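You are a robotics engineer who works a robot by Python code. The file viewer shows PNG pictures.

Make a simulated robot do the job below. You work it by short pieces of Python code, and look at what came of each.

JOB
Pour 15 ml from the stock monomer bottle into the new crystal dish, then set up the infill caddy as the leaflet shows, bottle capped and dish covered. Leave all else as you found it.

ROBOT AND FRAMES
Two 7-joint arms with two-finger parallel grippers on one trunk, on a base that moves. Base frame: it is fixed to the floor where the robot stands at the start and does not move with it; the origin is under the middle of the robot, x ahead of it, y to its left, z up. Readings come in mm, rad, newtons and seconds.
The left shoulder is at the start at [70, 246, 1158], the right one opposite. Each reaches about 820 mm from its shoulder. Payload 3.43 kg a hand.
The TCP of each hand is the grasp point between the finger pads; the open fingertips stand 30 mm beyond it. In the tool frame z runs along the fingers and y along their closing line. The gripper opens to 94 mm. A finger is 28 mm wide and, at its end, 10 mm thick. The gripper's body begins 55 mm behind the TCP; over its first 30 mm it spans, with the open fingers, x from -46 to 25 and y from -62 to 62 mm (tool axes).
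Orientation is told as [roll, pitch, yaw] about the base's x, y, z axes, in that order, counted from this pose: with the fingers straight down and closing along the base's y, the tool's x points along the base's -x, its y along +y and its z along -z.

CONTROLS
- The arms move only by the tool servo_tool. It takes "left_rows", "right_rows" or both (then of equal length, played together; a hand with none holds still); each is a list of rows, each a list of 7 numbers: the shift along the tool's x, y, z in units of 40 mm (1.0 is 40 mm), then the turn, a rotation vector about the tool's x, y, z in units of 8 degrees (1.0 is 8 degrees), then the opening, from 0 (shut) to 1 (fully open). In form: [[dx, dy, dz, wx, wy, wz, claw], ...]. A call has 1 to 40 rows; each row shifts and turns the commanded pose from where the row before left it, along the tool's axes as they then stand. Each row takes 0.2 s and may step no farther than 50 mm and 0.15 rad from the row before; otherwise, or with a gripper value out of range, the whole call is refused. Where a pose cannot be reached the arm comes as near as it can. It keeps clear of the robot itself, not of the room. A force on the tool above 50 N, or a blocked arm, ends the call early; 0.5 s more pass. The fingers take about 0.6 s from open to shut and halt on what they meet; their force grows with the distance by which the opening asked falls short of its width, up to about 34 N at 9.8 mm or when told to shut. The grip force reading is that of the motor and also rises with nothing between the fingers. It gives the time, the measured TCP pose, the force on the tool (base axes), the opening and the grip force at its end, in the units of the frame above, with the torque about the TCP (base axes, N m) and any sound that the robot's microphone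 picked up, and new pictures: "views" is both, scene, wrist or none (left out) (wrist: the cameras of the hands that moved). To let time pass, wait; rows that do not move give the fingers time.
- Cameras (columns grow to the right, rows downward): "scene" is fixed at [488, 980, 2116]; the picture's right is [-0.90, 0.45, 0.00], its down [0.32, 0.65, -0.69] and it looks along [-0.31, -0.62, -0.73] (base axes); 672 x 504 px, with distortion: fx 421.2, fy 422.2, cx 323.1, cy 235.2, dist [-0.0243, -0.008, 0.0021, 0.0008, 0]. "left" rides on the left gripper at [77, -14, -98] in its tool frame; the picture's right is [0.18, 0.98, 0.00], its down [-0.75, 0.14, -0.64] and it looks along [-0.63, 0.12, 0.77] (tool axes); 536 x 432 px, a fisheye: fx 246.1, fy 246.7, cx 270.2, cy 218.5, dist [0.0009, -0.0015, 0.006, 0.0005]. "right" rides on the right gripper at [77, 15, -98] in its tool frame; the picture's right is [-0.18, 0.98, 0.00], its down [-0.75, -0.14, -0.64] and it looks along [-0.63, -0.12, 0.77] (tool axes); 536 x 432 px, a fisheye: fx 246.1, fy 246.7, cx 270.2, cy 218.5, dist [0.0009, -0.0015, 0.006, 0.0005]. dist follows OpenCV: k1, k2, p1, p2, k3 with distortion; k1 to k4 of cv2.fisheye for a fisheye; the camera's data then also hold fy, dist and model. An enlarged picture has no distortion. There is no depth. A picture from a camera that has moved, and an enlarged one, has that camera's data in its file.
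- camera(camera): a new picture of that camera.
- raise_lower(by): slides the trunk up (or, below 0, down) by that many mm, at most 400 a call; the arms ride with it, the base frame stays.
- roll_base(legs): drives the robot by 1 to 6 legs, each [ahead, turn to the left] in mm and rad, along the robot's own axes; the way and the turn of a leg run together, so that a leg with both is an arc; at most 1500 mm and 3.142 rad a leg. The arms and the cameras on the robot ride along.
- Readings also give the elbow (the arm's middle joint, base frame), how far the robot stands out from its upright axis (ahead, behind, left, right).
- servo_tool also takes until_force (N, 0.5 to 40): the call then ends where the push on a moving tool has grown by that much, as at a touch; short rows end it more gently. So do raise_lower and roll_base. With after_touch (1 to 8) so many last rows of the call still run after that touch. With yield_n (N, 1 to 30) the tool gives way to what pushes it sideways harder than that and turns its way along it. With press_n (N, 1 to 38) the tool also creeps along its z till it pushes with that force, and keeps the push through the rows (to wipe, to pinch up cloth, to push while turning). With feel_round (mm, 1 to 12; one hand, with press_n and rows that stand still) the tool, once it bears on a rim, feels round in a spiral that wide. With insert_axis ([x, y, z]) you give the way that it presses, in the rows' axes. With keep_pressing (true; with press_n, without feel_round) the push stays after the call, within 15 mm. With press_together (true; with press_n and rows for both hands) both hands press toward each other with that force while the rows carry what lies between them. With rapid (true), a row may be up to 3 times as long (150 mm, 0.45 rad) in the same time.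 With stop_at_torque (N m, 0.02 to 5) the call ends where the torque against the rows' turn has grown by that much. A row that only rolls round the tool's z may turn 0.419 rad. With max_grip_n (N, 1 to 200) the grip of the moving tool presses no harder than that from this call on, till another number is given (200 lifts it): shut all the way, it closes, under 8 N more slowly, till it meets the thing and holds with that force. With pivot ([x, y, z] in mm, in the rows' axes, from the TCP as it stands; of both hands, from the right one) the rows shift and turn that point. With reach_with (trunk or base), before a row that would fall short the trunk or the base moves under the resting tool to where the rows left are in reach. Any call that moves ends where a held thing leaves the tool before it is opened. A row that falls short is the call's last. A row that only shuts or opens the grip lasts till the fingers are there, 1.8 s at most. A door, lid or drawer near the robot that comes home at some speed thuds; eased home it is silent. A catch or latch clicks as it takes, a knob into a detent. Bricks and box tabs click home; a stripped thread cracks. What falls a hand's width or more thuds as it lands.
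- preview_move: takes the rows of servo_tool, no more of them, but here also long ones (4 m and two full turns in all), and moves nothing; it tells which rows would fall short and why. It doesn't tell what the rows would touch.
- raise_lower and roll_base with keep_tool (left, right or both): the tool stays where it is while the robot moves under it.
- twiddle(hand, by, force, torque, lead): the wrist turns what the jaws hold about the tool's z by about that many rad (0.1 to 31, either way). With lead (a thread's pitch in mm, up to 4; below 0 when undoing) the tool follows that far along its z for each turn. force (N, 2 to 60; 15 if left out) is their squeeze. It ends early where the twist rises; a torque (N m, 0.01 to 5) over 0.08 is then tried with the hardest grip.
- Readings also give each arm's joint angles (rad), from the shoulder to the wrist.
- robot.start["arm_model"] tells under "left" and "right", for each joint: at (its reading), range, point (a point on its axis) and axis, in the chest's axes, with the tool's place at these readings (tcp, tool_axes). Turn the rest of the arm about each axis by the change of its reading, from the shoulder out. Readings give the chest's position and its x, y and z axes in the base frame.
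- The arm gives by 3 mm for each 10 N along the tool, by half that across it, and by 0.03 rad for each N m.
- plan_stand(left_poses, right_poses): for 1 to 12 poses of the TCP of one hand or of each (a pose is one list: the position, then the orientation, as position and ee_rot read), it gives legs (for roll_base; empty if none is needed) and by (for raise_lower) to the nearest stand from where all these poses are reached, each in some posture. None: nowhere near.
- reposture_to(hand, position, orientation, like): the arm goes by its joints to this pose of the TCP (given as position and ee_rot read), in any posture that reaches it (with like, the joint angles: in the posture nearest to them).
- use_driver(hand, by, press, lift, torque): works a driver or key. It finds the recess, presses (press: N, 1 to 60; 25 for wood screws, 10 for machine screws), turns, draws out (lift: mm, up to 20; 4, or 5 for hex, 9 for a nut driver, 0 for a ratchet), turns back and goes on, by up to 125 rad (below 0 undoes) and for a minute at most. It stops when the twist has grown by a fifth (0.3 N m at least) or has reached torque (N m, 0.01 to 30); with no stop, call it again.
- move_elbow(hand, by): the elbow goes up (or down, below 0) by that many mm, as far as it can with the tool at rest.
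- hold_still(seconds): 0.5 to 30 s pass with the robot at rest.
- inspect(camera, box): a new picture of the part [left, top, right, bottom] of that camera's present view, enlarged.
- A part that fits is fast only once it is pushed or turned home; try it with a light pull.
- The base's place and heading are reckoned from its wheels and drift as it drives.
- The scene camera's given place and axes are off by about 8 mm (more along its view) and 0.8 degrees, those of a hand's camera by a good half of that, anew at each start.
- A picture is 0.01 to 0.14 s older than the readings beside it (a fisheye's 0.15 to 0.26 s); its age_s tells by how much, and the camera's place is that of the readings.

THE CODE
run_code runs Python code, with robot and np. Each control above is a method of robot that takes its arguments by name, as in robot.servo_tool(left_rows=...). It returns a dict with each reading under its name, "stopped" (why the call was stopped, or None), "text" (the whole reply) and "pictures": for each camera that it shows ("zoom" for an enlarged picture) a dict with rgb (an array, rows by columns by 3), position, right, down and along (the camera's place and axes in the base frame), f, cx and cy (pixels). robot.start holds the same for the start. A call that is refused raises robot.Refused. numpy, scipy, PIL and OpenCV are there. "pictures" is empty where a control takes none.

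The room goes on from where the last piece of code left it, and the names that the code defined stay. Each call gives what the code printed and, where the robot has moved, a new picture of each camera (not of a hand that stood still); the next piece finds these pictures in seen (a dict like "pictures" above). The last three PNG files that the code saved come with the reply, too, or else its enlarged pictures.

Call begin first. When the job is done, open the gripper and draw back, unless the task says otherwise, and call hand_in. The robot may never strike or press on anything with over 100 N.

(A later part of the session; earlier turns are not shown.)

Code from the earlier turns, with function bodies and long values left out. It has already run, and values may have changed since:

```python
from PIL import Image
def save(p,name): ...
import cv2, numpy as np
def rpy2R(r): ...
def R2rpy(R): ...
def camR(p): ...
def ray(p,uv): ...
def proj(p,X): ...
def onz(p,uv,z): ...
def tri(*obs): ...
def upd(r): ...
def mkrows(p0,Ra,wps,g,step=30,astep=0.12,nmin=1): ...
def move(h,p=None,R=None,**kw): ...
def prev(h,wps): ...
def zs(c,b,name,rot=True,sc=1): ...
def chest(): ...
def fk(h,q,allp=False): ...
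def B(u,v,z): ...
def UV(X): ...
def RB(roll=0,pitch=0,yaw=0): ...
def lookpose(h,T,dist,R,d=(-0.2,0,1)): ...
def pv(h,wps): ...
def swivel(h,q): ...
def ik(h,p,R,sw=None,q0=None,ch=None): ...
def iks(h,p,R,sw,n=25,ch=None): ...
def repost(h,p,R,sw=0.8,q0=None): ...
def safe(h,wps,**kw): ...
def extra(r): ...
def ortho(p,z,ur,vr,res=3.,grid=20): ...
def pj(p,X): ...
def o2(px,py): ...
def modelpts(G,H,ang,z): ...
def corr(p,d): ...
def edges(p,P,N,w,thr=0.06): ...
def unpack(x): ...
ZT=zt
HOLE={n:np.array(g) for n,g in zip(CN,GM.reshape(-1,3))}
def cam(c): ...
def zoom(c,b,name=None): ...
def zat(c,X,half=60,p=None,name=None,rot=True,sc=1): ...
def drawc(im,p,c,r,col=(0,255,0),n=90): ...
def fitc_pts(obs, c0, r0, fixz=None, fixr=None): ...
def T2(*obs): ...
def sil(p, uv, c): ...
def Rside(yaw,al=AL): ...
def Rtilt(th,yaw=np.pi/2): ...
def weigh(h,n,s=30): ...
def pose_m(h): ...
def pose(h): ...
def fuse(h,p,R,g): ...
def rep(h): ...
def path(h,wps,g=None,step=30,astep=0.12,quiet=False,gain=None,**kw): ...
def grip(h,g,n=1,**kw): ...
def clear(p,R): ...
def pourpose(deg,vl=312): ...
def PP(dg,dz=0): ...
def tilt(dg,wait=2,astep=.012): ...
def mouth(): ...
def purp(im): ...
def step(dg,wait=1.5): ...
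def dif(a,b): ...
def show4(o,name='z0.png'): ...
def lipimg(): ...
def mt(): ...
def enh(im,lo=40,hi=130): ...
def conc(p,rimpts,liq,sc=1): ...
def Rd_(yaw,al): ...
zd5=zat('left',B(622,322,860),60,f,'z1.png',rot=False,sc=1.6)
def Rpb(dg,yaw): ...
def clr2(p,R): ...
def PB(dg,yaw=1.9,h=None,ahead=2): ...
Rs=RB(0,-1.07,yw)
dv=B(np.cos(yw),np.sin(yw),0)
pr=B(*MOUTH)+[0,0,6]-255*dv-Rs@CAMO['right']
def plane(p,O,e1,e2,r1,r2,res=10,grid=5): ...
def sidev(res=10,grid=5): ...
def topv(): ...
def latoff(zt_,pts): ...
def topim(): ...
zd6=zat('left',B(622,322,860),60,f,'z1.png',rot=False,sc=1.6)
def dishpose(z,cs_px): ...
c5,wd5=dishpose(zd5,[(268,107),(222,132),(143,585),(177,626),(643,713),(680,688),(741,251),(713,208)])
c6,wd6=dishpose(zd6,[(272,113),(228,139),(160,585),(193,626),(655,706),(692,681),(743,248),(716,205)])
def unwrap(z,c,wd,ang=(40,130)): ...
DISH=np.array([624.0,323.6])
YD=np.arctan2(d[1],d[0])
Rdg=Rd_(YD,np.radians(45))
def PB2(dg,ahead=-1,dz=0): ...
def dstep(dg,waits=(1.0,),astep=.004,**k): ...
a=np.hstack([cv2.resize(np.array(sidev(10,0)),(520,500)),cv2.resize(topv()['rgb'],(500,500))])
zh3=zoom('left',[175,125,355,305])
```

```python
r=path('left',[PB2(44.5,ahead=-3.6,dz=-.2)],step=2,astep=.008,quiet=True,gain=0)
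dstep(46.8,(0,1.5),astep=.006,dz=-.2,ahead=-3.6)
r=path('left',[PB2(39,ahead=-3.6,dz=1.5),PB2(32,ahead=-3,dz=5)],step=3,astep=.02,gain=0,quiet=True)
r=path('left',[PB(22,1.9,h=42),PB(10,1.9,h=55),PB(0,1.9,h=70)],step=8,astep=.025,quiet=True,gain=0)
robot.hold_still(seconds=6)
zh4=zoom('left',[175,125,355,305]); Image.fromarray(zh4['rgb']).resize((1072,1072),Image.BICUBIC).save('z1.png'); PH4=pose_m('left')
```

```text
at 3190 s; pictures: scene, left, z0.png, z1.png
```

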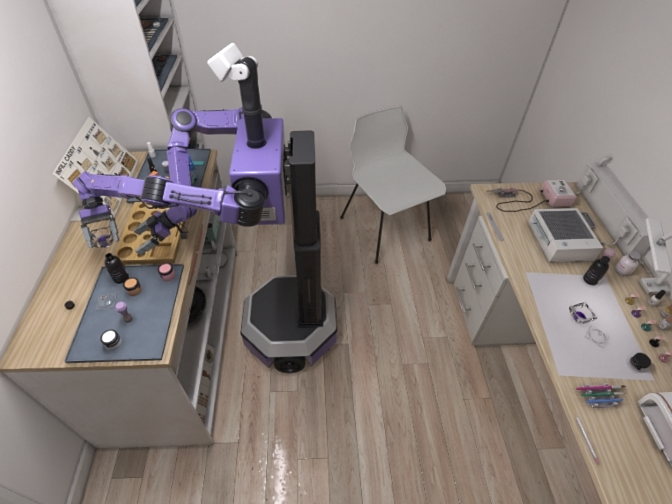

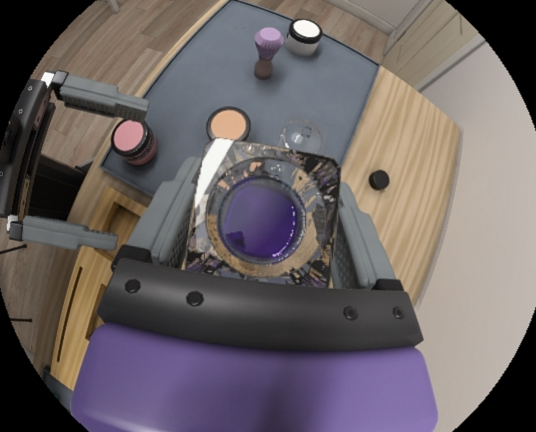

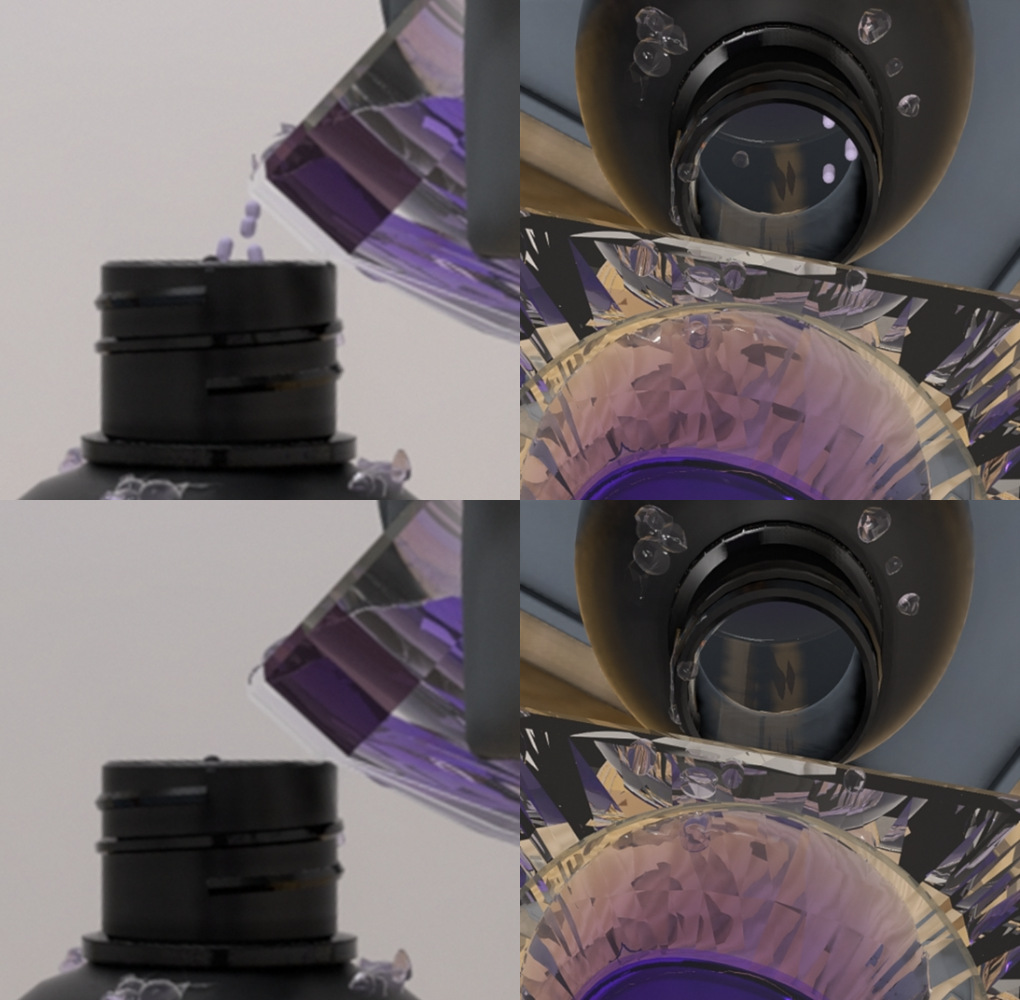

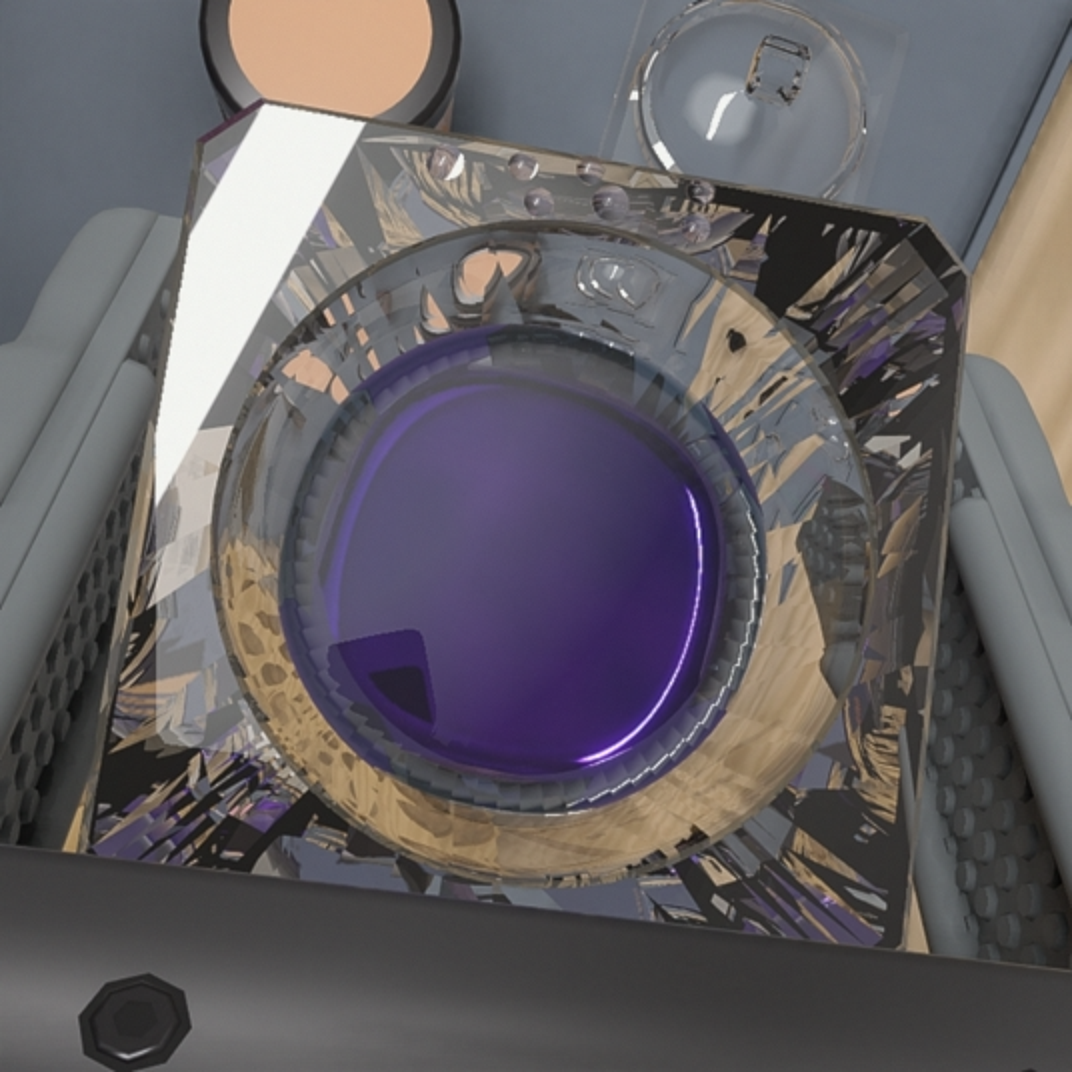

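```python
r=safe('right',[(pr-50*dv,Rs),(B(620,-250,1060),RB(0,-0.6,0.2))],quiet=True)
Rl_=Rd_(YD,np.radians(45.5))
r=safe('left',[(B(780,70,1050),Rd_(1.5,np.radians(45))),(B(650,170,1040),Rl_),(B(*DISH,990),Rl_),(B(*DISH,886),Rl_)],step=12,astep=.035)
r=path('left',[(B(*DISH,868),Rl_)],step=1.5,until_force=3.5)
p,R=pose('left'); r=path('left',[(p-[0,0,1.0],R)],gain=0)
r=grip('left',0.86,3); r=grip('left',1.0,2)
p,R=pose('left')
r=path('left',[(p-50*R[:,2]+[0,0,15],R),(B(600,235,945),Rdg)],step=12)
robot.hold_still(seconds=4)
f=cam('left'); zd7=zat('left',B(622,322,860),60,f,'z1.png',rot=False,sc=1.6)
```

```text
left UV [624.3 324.5 885.5] meas [624.6 325.1 885.1] F [0.2, -0.4, -2.5] w 77.6 gf 33.5 stop None
  >> stopped in row 10 (left hand): the force on the tool changed by as much as was asked; the commanded pose now lies on the row's line, as far along as the tool got
left UV [625.6 322.7 872.1] meas [625.6 322.7 872.1] F [-0.1, -0.9, -2.8] w 77.6 gf 33.4 stop stopped in row 10 (left hand): the force on the tool changed by as much as was asked; the commanded pose now lies on the row's line, as far along as the tool got
left UV [625.6 322.7 871.1] meas [625.8 322.8 871.9] F [-0.3, -0.2, 1.3] w 77.6 gf 32.9 stop None
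left UV [625.4 322.8 871. ] meas [625.1 323.1 870.8] F [0.1, -0.5, -0.2] w 80.8 gf 0.1 stop None
left UV [625.4 322.9 870.9] meas [625.3 323.1 870.7] F [0.9, 0.3, 0.3] w 93.7 gf 0.1 stop None
left UV [600.4 235.4 945.2] meas [600.6 235.8 945.3] F [-0.7, 0.6, 0.0] w 93.7 gf 0.1 stop None
at 3215 s; pictures: scene, right, left, z1.png
```

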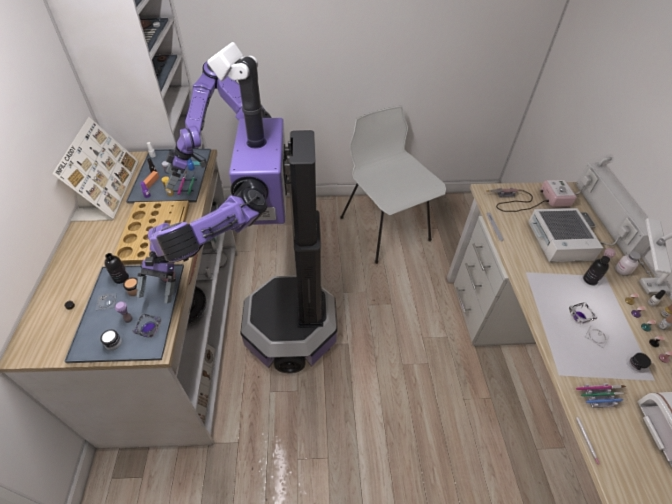

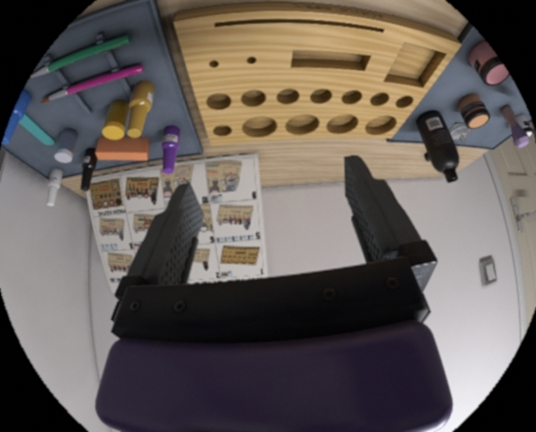

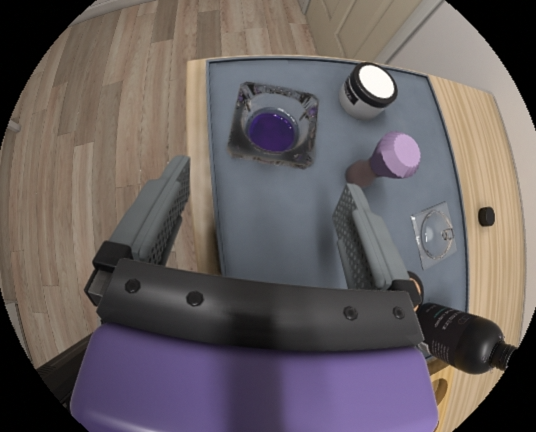

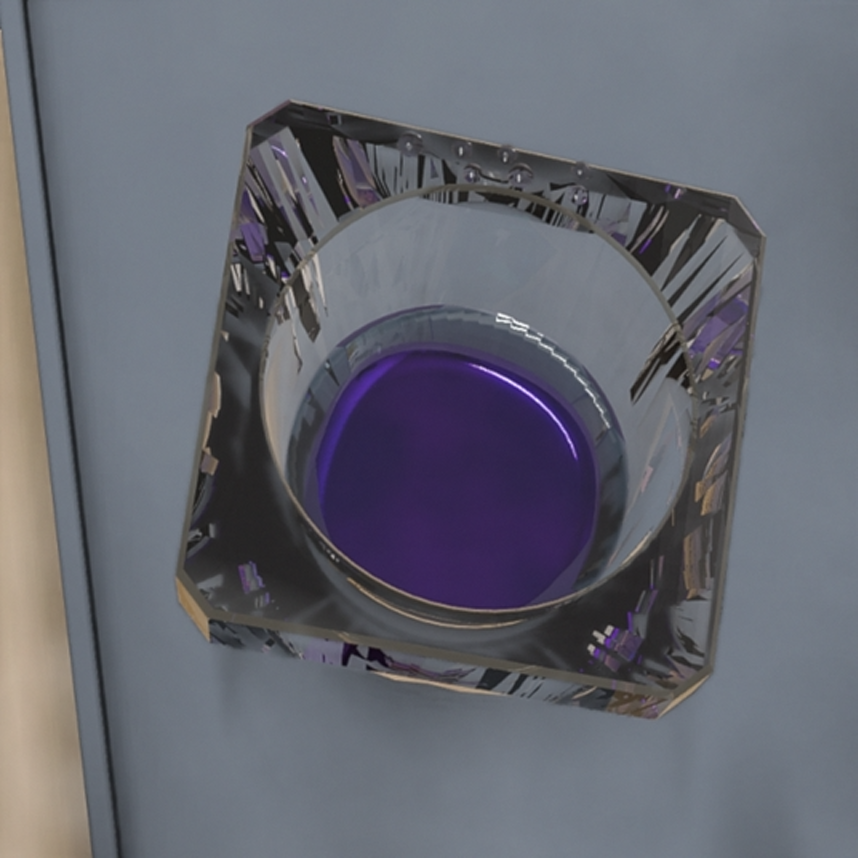

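```python
DPX7=[(290,99),(247,125),(177,578),(210,616),(673,697),(709,672),(765,234),(737,195)]
c7,wd7=dishpose(zd7,DPX7); print(c7,wd7)
Image.fromarray(np.hstack([unwrap(zd5,c5,wd5),unwrap(zd6,c6,wd6),unwrap(zd7,c7,wd7)])).save('z0.png')
r=safe('left',[(B(610,200,1010),Rdg),(B(690,40,1060),Rd_(1.1,.9)),(B(745,15,990),Rside(1.0))],step=20)
robot.hold_still(seconds=.5)
f=cam('left'); zb4=zat('left',B(797,92,925),70,f,'z1.png',rot=False,sc=1.7)
```

```text
[626.406 325.391] 73.57662048835135
left UV [745.   15.6 990.3] meas [745.   16.1 990.5] F [-0.9, -0.1, 0.5] w 93.7 gf 0.1 stop None
at 3220 s; pictures: scene, left, z0.png, z1.png
```

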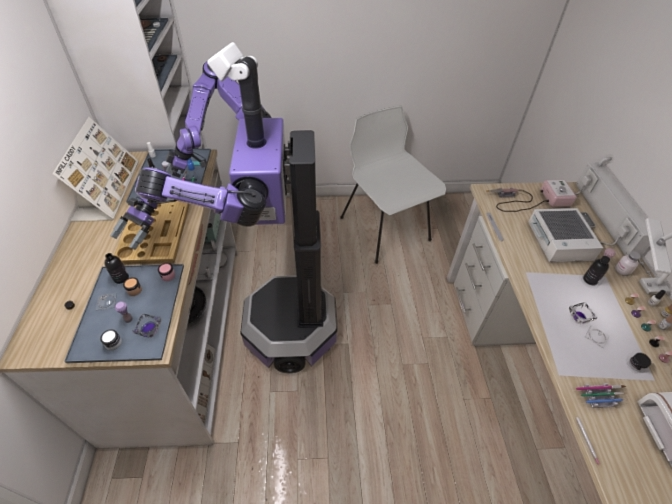

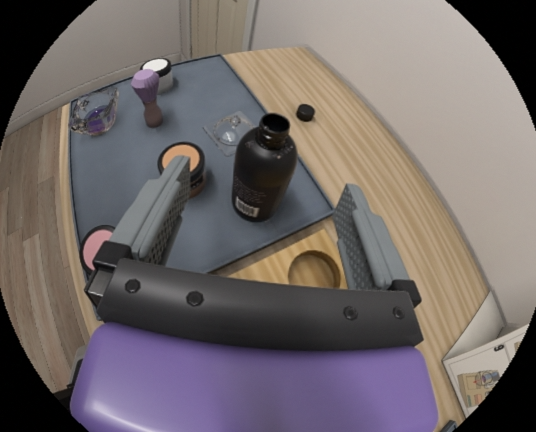

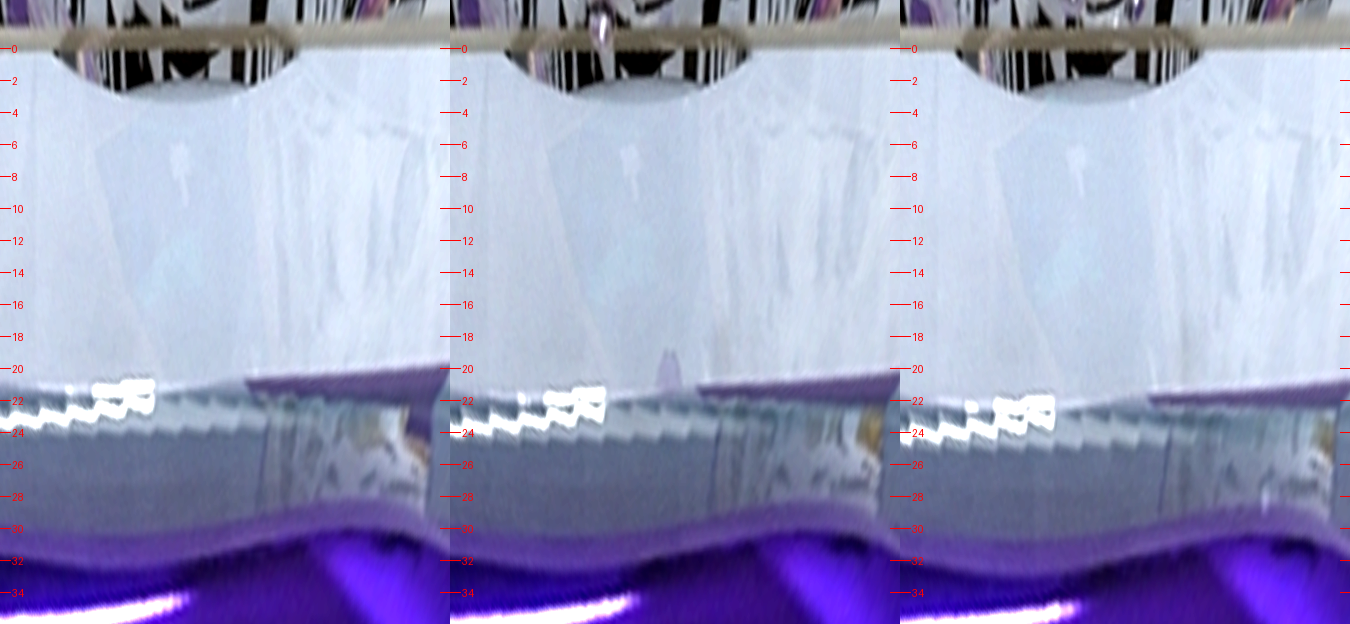

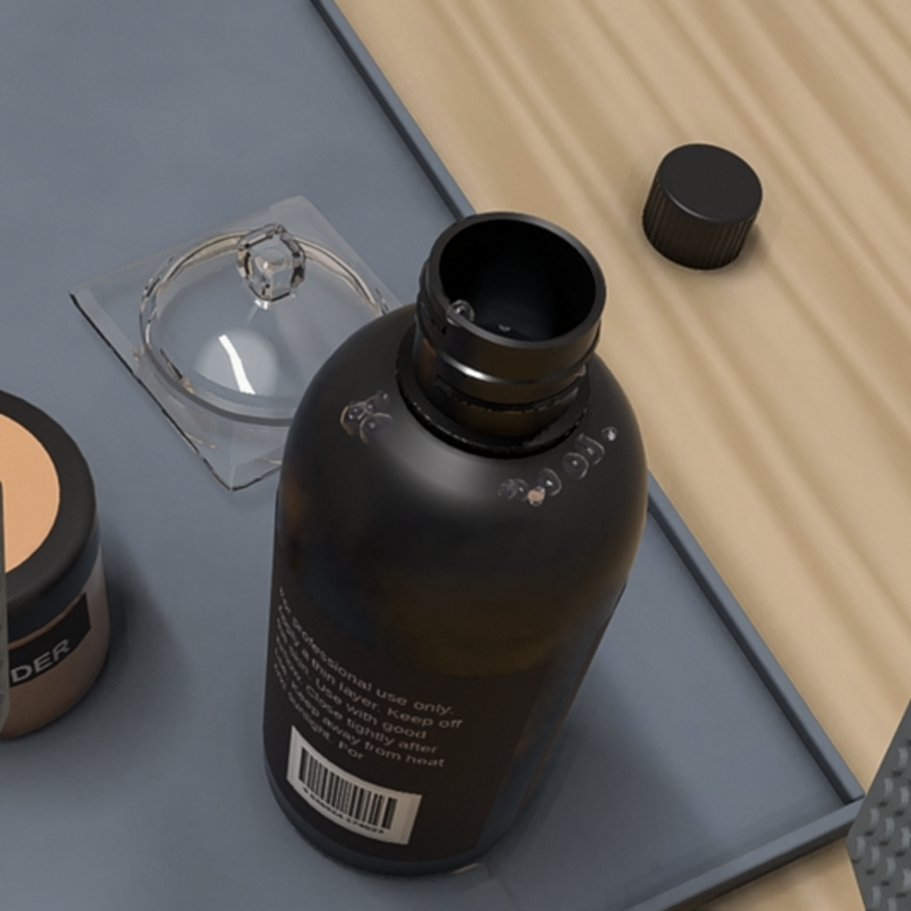

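```python
m,e=fitc_pts([(zb4,[(500,220),(438,265),(470,318),(535,341),(597,290),(565,240)])],(797,92,971),10.45,fixz=971.3); print(m,e)
for uv in [(265,740),(275,560),(283,470),(647,480),(620,600),(570,720)]: print(uv,sil(zb4,uv,m))
BOT=np.array([796.6,92.6]); Rg=Rside(1.0); pg=B(*BOT,915)
r=path('left',[(pg-65*Rg[:,2]+[0,0,8],Rg)],step=15,g=.93,quiet=True)
r=path('left',[(pg,Rg)],step=7,until_force=4)
assert not r['stopped']
r=grip('left',0.0,max_grip_n=22); r=grip('left',0.0,3)
r=path('left',[(pg+[0,0,45],Rg)],step=8)
```

```text
[797.504  92.453 971.3    10.326] 0.1034234939486206
(265, 740) (28.7, 841.1)
(275, 560) (28.9, 905.1)
(283, 470) (28.5, 928.5)
(647, 480) (-25.5, 946.3)
(620, 600) (-29.2, 918.9)
(570, 720) (-29.9, 879.8)
left UV [796.9  93.  914.6] meas [797.5  93.9 913.8] F [-0.2, 0.2, -0.8] w 87.5 gf 0.1 stop None
left UV [797.   93.3 914.4] meas [797.2  93.8 914. ] F [0.4, -0.2, 0.2] w 59.4 gf 19.8 stop None
left UV [797.1  93.4 914.3] meas [797.3  93.7 914. ] F [0.2, 0.2, -0.4] w 59.4 gf 19.9 stop None
left UV [796.3  92.8 960.1] meas [795.8  93.3 960.3] F [0.3, -0.5, -1.1] w 59.4 gf 20.5 stop None
at 3229 s; pictures: scene, left
```

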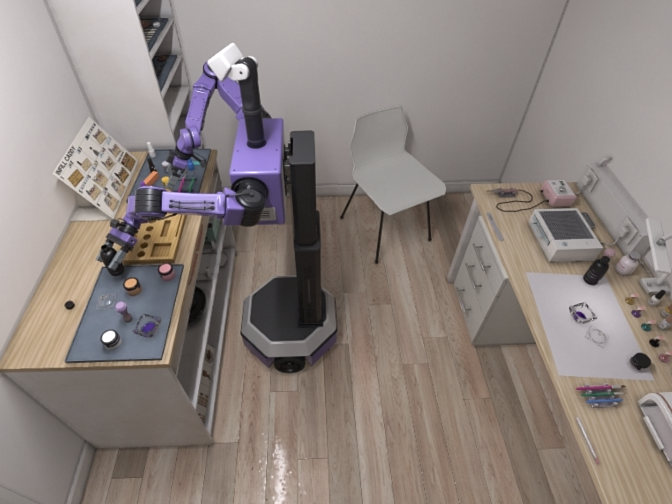

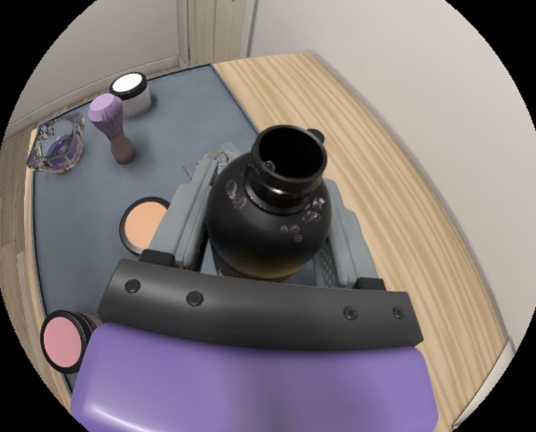

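```python
Rb=Rside(0.9); hb=HOLE['bottle']
r=safe('left',[(B(hb[0],hb[1],965),Rb),(B(hb[0],hb[1],942),Rb)],step=12,astep=.04)
Rv=RB(0,-0.95,0.55)
pv_,_=lookpose('right',B(hb[0],hb[1],865),290,Rv,(-0.35,0,1)); print(UV(pv_))
r=safe('right',[(B(600,-200,1010),Rv),(pv_,Rv)],step=20)
robot.hold_still(seconds=.5)
fr=cam('right'); zi=zat('right',B(hb[0],hb[1],868),38,fr,sc=1.8)
im=Image.fromarray(zi['rgb']); drawc(im,zi,(hb[0],hb[1],ZT),hb[2]); im.save('z0.png')
zs_=zoom('scene',[112,238,140,266],'z1.png')
```

```text
left UV [807.5 -24.2 942.4] meas [807.3 -24.6 942.8] F [-0.7, -0.4, -1.4] w 59.4 gf 20.6 stop None
[ 684.365 -116.945  951.919]
NOT MOVED: right hand would fall short: row 1, 2, 4 (row 1: joint 4 at its end (1 is at the shoulder); short by 3.0 mm and 0.017 rad; the last pose is in reach with the trunk moved by 50.0 mm; with reach_with the robot looks for a place from which the rows are in reach)
at 3232 s; pictures: scene, left, z0.png, z1.png
```

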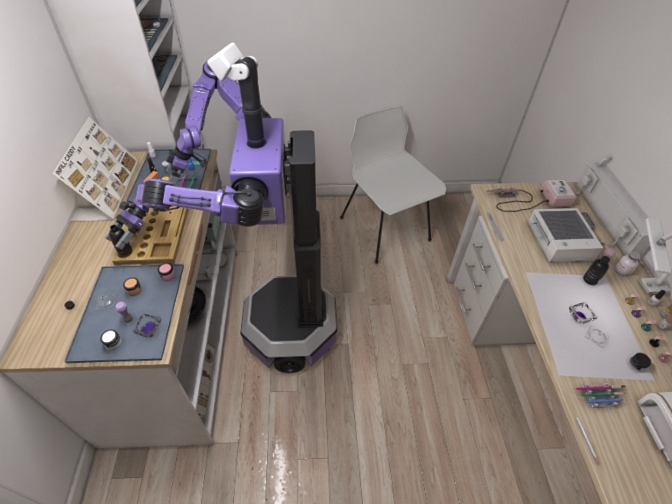

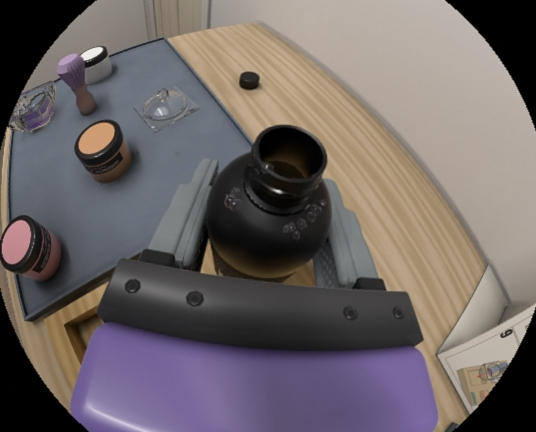

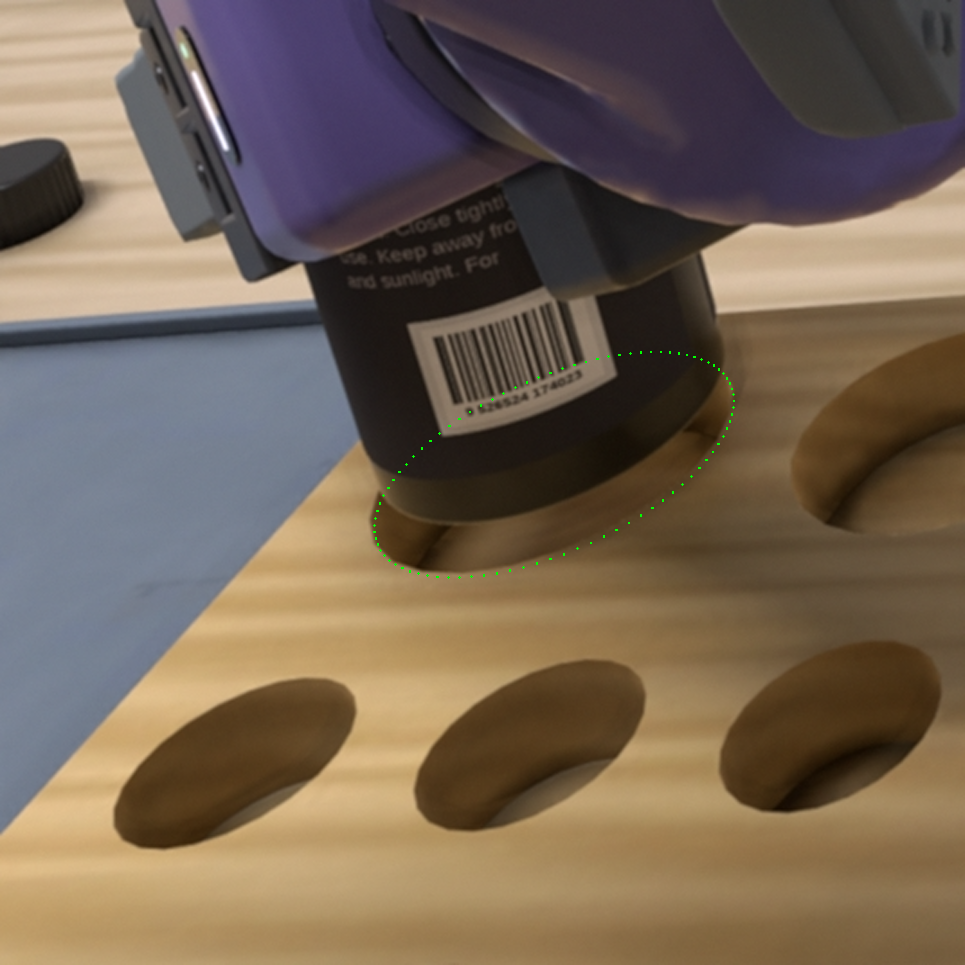

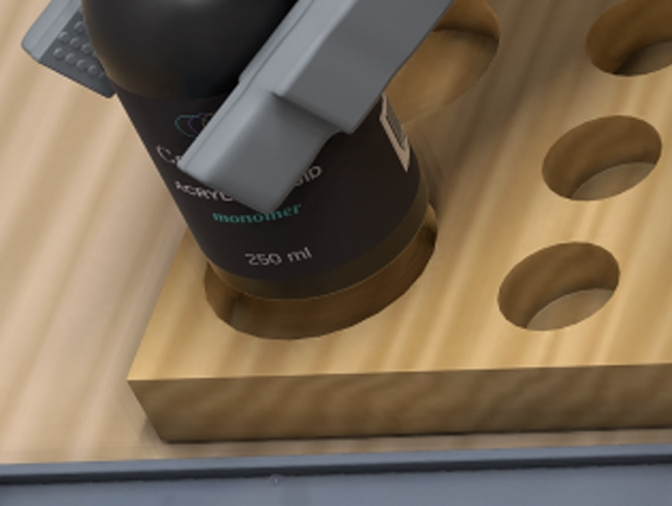

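```python
def offs(p,holepts,silpts,r,zt=None):
    zt=ZT if zt is None else zt
    c,e=fitc_pts([(p,holepts)],UV(onz(p,np.mean(holepts,0),zt)),r,fixz=zt,fixr=r)
    s=[sil(p,a,c) for a in silpts]; d=UV(ray(p,silpts[0])[1])[:2]; d/=np.linalg.norm(d); n=np.array([-d[1],d[0]])
    off=np.mean([a[0] for a in s]); print('hole',c.round(1),round(e,2),s,'offset',round(off,2),'along',n.round(2)); return n,off
a=offs(zi,[(371,520),(400,566),(450,573),(540,558),(650,505),(720,438),(733,398)],[(362,440),(712,300)],30.03)
b=offs(zs_,[(205,285),(230,325),(290,339),(360,322),(420,275),(437,235)],[(188,232),(421,170)],30.03)
print(np.linalg.solve(np.array([a[0],b[0]]),[a[1],b[1]]))
```

```text
hole [808.6 -22.9 858.6  30. ] 0.17 [(27.6, 877.5), (-30.7, 877.7)] offset -1.55 along [-0.65  0.76]
hole [790.9 -39.3 858.6  30. ] 0.07 [(26.5, 886.4), (-32.1, 873.6)] offset -2.8 along [0.82 0.57]
[-1.247 -3.132]
at 3232 s; pictures: none, as the robot has not moved
```

```python
def nudge(h,du=0,dv=0,dz=0,**k):
    p,R=pose(h); k.setdefault('gain',0); k.setdefault('quiet',True); k.setdefault('step',3); return path(h,[(p+B(du,dv,dz),R)],**k)
nudge('left',1.0,2.5,-3.5)
robot.hold_still(seconds=.5)
fr=cam('right'); zi=zat('right',B(hb[0],hb[1],865),30,fr,'z0.png',sc=1.5)
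zs_=zoom('scene',[114,241,138,265],'z1.png')
```

```text
at 3233 s; pictures: scene, left, z0.png, z1.png
```

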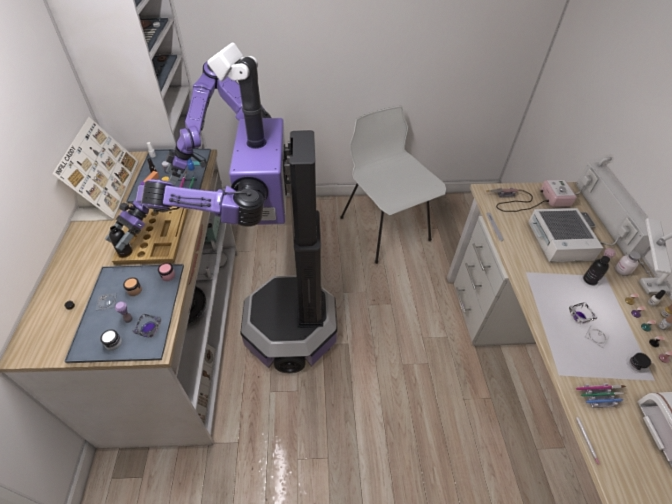

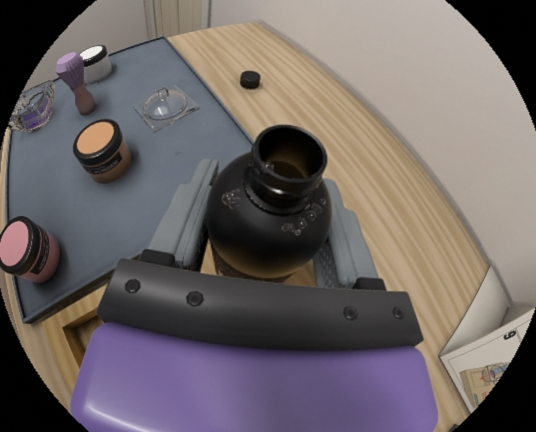

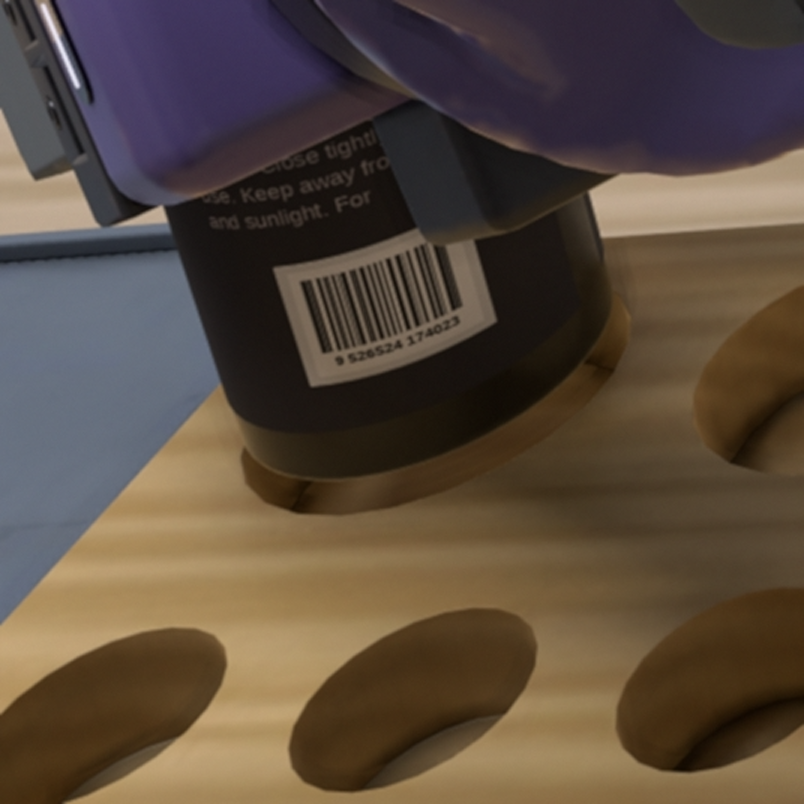

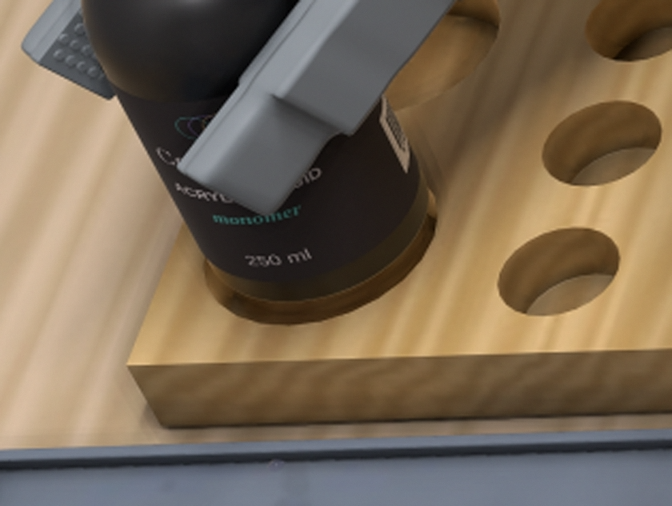

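```python
a=offs(zi,[(241,465),(270,505),(330,515),(430,497),(540,440),(615,372),(631,325)],[(225,385),(603,240)],30.03)
b=offs(zs_,[(205,272),(230,311),(290,325),(360,308),(420,261),(437,222)],[(190,234),(422,172)],30.03)
o_=np.linalg.solve(np.array([a[0],b[0]]),[a[1],b[1]]); print(o_)
if np.linalg.norm(o_)<2.5:
    nudge('left',-o_[0]*.7,-o_[1]*.7,0)
    r=nudge('left',0,0,-32,step=1.5,until_force=4,quiet=False)
```

```text
hole [808.8 -22.4 858.6  30. ] 0.24 [(29.0, 875.9), (-29.4, 874.5)] offset -0.2 along [-0.66  0.75]
hole [790.8 -39.  858.6  30. ] 0.07 [(27.9, 880.9), (-30.6, 868.0)] offset -1.35 along [0.82 0.57]
[-0.91 -1.06]
  >> stopped in row 20 (left hand): the force on the tool changed by as much as was asked; the commanded pose now lies on the row's line, as far along as the tool got
left UV [809.2 -21.5 916.4] meas [809.2 -21.5 916.4] F [-0.6, 0.6, 1.2] w 59.4 gf 20.2 stop stopped in row 20 (left hand): the force on the tool changed by as much as was asked; the commanded pose now lies on the row's line, as far along as the tool got
at 3238 s; pictures: scene, left
```

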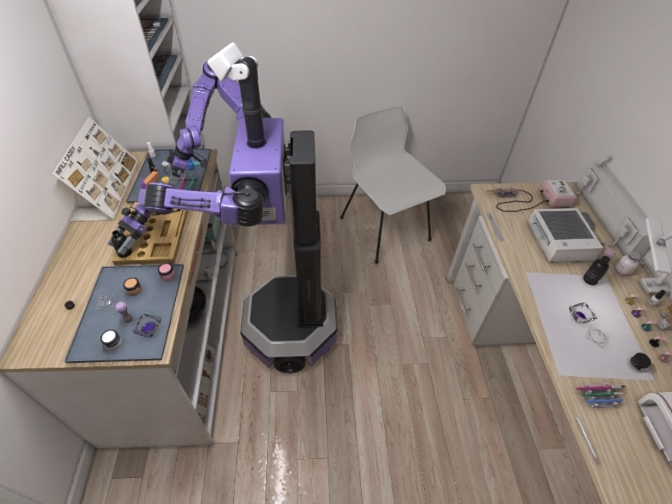

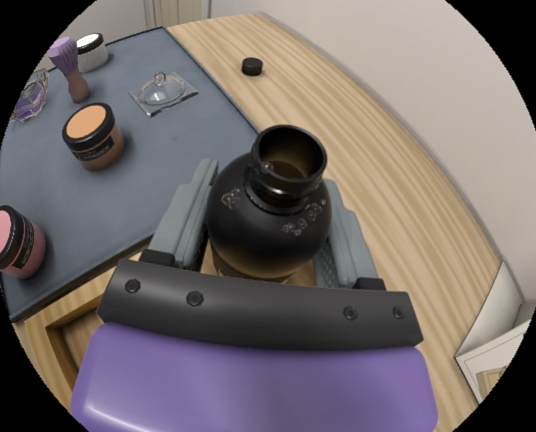

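```python
r=grip('left',0.70,2); r=grip('left',0.9,2)
p,R=pose('left')
r=path('left',[(p-70*R[:,2]+[0,0,10],R),(p-70*R[:,2]+[0,0,90],R)],step=15)
Rc_=Rd_(0.2,np.radians(45))
CAP=np.array([950.1,211.6])
# lowest pad corner: tool (-14,0,30)
def tcp_for(corner,R,cx=-14): return corner-R@np.array([cx,0,30.])
pc=tcp_for(B(CAP[0]-1*np.cos(.2),CAP[1]-1*np.sin(.2),832.5),Rc_); print(UV(pc))
wps=[(B(760,120,1060),Rd_(0.5,.9)),(pc-90*Rc_[:,2]+[0,0,25],Rc_)]
print(pv('left',wps+[(pc,Rc_)]))
r=safe('left',wps,g=.55,step=22)
robot.hold_still(seconds=.5)
f=cam('left'); zc3=zat('left',B(*CAP,840),28,f,'z0.png',rot=False,sc=1.3)
```

```text
left UV [809.3 -21.6 916.3] meas [809.4 -21.7 916. ] F [-0.3, -0.4, -0.4] w 67.6 gf 0.1 stop None
left UV [809.1 -21.5 915.7] meas [808.7 -21.2 914.4] F [0.8, 0.7, 0.9] w 84.8 gf 0.0 stop None
  >> left hand out of reach, approached as far as the arm can: row 4 (row 4: the arm would meet the other arm; short by 12.0 mm and 0.0 rad)
left UV [783.4 -52.5 939.4] meas [783.4 -52.5 939.4] F [0.0, -0.4, 0.0] w 84.8 gf 0.0 stop None
[938.032 209.154 863.613]
left hand would fall short: row 1, 2, 3, 4, 5 (row 1: the arm would meet the other arm; short by 60.0 mm and 0.122 rad; another posture of the arm reaches the last pose; with reach_with the robot looks for a place from which the rows are in reach)
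NOT MOVED: left hand would fall short: row 1, 2, 3, 4, 5 (row 1: the arm would meet the other arm; short by 60.0 mm and 0.122 rad; another posture of the arm reaches the last pose; with reach_with the robot looks for a place from which the rows are in reach)
at 3242 s; pictures: scene, left, z0.png
```

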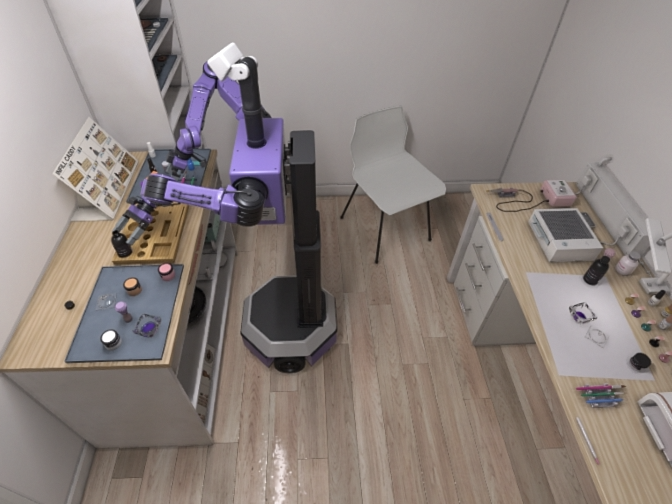

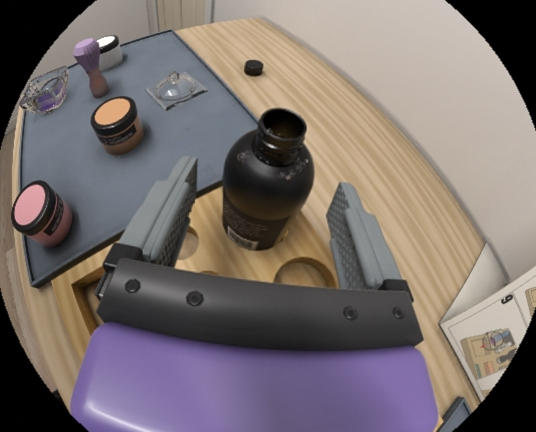

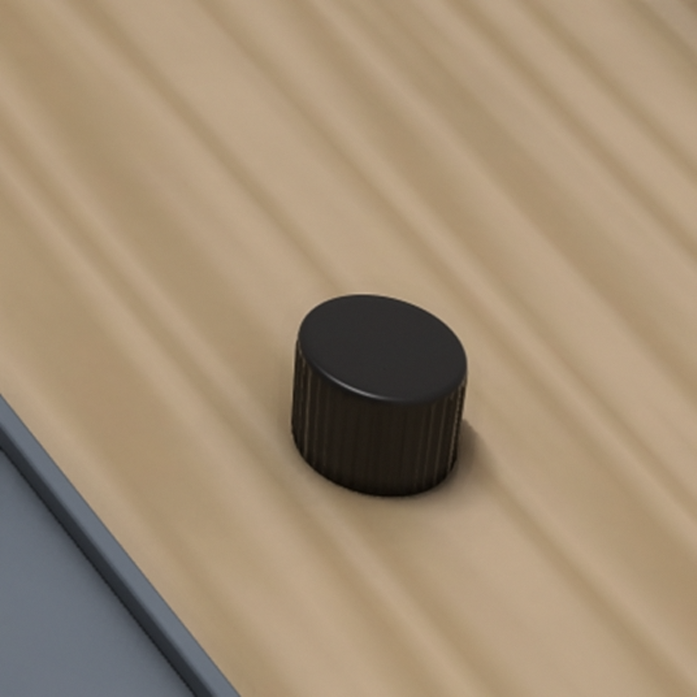

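```python
_path=path
def path(h,wps,**kw):
    r=_path(h,wps,**kw)
    if 'out of reach' in r['text']: raise RuntimeError('fell short')
    return r
def safe(h,wps,**kw):
    t=pv(h,wps)
    if 'every row is in reach' not in t: raise RuntimeError('NOT MOVED: '+t[:300])
    return path(h,wps,**kw)
RPARK=(B(670,-480,1090),RB())
r=safe('right',[RPARK])
p,R=pose('left')
r=safe('left',[(p-35*R[:,2]+[0,0,5],R),(p-35*R[:,2]+[0,0,100],R)],step=15,g=.9)
wps=[(B(760,120,1070),Rd_(0.5,.9)),(B(860,195,990),Rc_),(pc-80*Rc_[:,2]+[0,0,15],Rc_)]
print(pv('left',wps+[(pc,Rc_)]))
r=safe('left',wps,g=.55,step=22)
robot.hold_still(seconds=.5)
f=cam('left'); zc3=zat('left',B(*CAP,840),28,f,'z0.png',rot=False,sc=1.3)
```

```text
right UV [ 669.3 -480.2 1091.1] meas [ 668.7 -480.4 1092. ] F [-0.6, -0.2, -0.4] w 93.7 gf 0.1 stop None
left UV [ 763.6  -77.6 1054.5] meas [ 763.6  -77.8 1054.7] F [-0.4, 0.1, -1.0] w 84.8 gf 0.0 stop None
every row is in reach
left UV [882.2 198.4 934.4] meas [881.8 198.7 933.7] F [0.4, -0.1, 0.4] w 51.6 gf 0.0 stop None
at 3251 s; pictures: scene, right, left, z0.png
```

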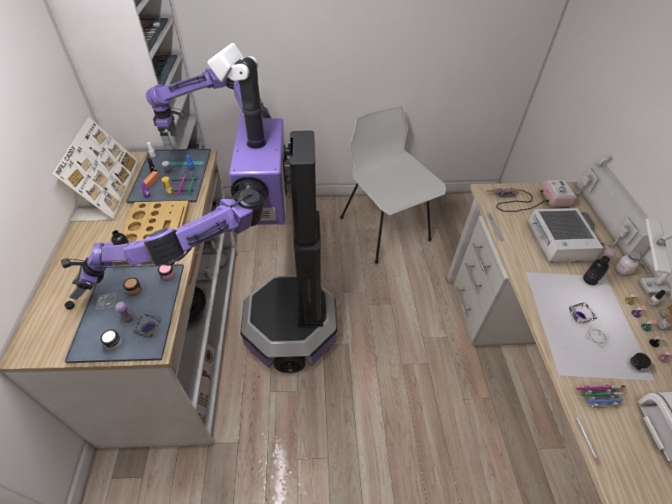

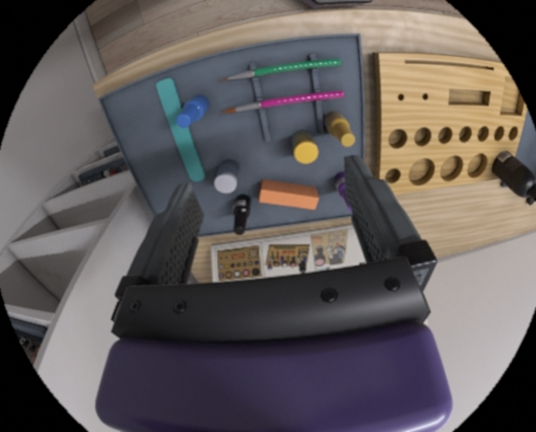

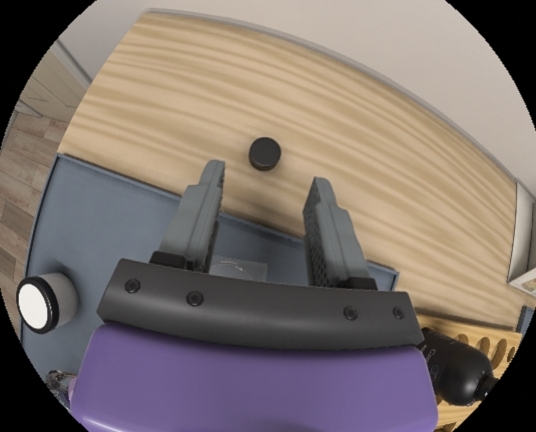

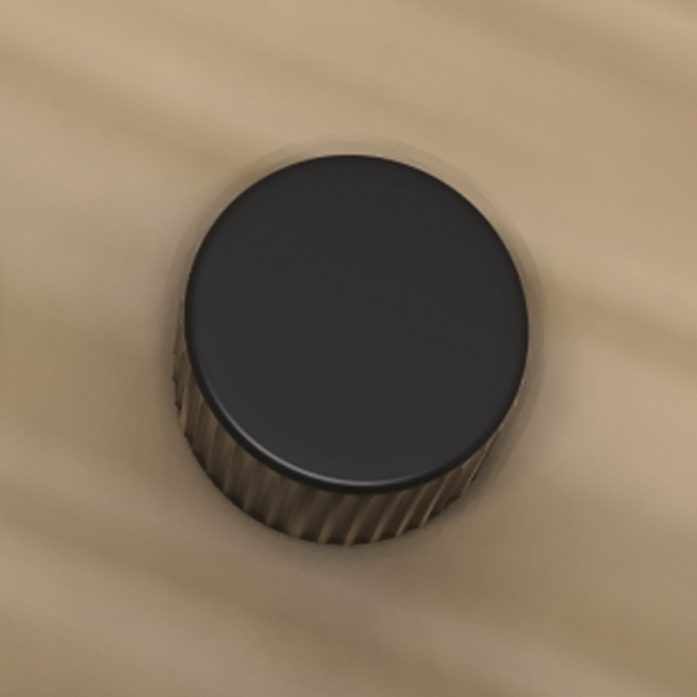

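```python
m,e=fitc_pts([(zc3,[(350,155),(185,320),(350,492),(528,325),(235,200),(480,440)])],(*CAP,846),14.7,fixz=846.2); print(m,e)
CAP=(CAP+m[:2])/2
pc=tcp_for(B(CAP[0]-1*np.cos(.2),CAP[1]-1*np.sin(.2),833),Rc_)
r=path('left',[(pc-30*Rc_[:,2]+[0,0,5],Rc_)],step=12,quiet=True)
r=path('left',[(pc,Rc_)],step=4,until_force=4)
r=grip('left',0.0,max_grip_n=15); r=grip('left',0.0,2)
r=path('left',[(pose('left')[0]+[0,0,50],Rc_)],step=10)
```

```text
[950.895 213.025 846.2    14.54 ] 0.07419746076750511
left UV [938.4 210.2 864.4] meas [938.3 210.7 864.9] F [0.8, 0.7, 0.4] w 51.6 gf 0.1 stop None
left UV [938.4 210.3 864.6] meas [938.4 210.8 865. ] F [-0.3, 0.5, -0.5] w 29.1 gf 13.3 stop None
left UV [938.5 210.5 864.8] meas [938.6 210.8 865.3] F [0.3, -0.6, -0.3] w 28.7 gf 13.1 stop None
left UV [938.5 210.3 914.4] meas [938.6 209.9 913.6] F [-0.7, 0.2, -0.6] w 28.7 gf 13.0 stop None
at 3259 s; pictures: scene, left
```

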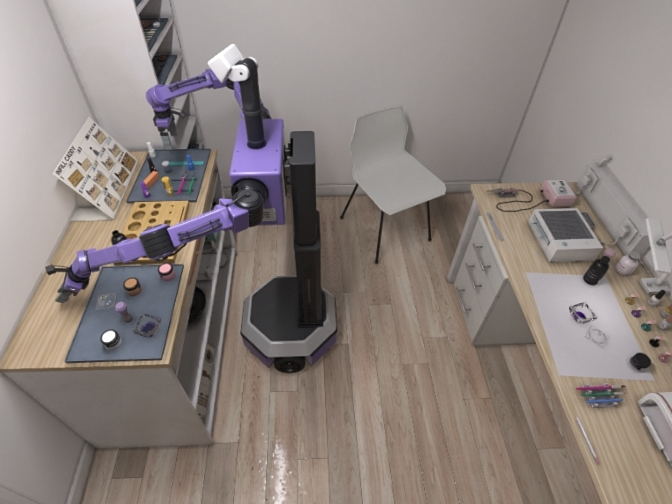

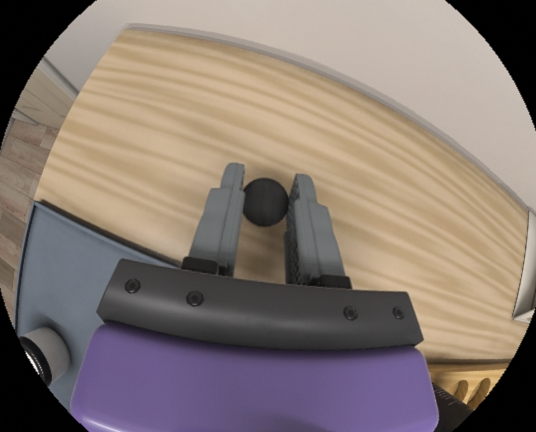

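```python
off=pose('left')[0]-[0,0,50]-B(*CAP,830)
Rn=Rd_(0.2,np.radians(45)); CAP2=np.array([655.,205.])
pc2=B(*CAP2,836)+off
r=safe('left',[(B(860,195,990),Rc_),(pc2+[0,0,110],Rn),(pc2+[0,0,8],Rn)],step=22)
r=path('left',[(pc2-[0,0,4],Rn)],step=1.2,until_force=3)
r=grip('left',0.45,2)
p,R=pose('left'); r=path('left',[(p+[0,0,130],R)],step=20,g=.55)
r=repost('left',B(700,190,1030),RB(0,0,-0.6),0.8)
```

```text
left UV [643.8 202.7 879. ] meas [644.4 202.5 879.5] F [-0.1, -0.1, -1.4] w 28.7 gf 12.9 stop None
  >> stopped in row 9 (left hand): the force on the tool changed by as much as was asked; the commanded pose now lies on the row's line, as far along as the tool got
left UV [643.2 202.5 873. ] meas [643.2 202.5 873. ] F [-0.4, 0.1, -0.3] w 28.7 gf 13.2 stop stopped in row 9 (left hand): the force on the tool changed by as much as was asked; the commanded pose now lies on the row's line, as far along as the tool got
left UV [643.2 203.1 872.8] meas [643.1 204.4 872.2] F [-0.2, 0.3, -0.3] w 42.7 gf 0.1 stop None
left UV [ 642.2  202.9 1002.6] meas [ 641.4  202.7 1002.4] F [1.0, -0.7, 0.2] w 51.3 gf 0.0 stop None
ik [ 2.522  0.754  0.332  1.747 -0.587 -1.28   0.157] 2.0047099709627584e-07 0.8000001209407785
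left UV [ 699.6  189.4 1029.2] meas [ 699.6  189.4 1029.2] F [0.0, 0.4, -0.3] w 51.3 gf 0.0 stop None
[2.532, 0.721, 0.302, 1.744, -0.555, -1.253, 0.124] [ 413.298  279.63  1367.9  ]
at 3271 s; pictures: scene, left
```

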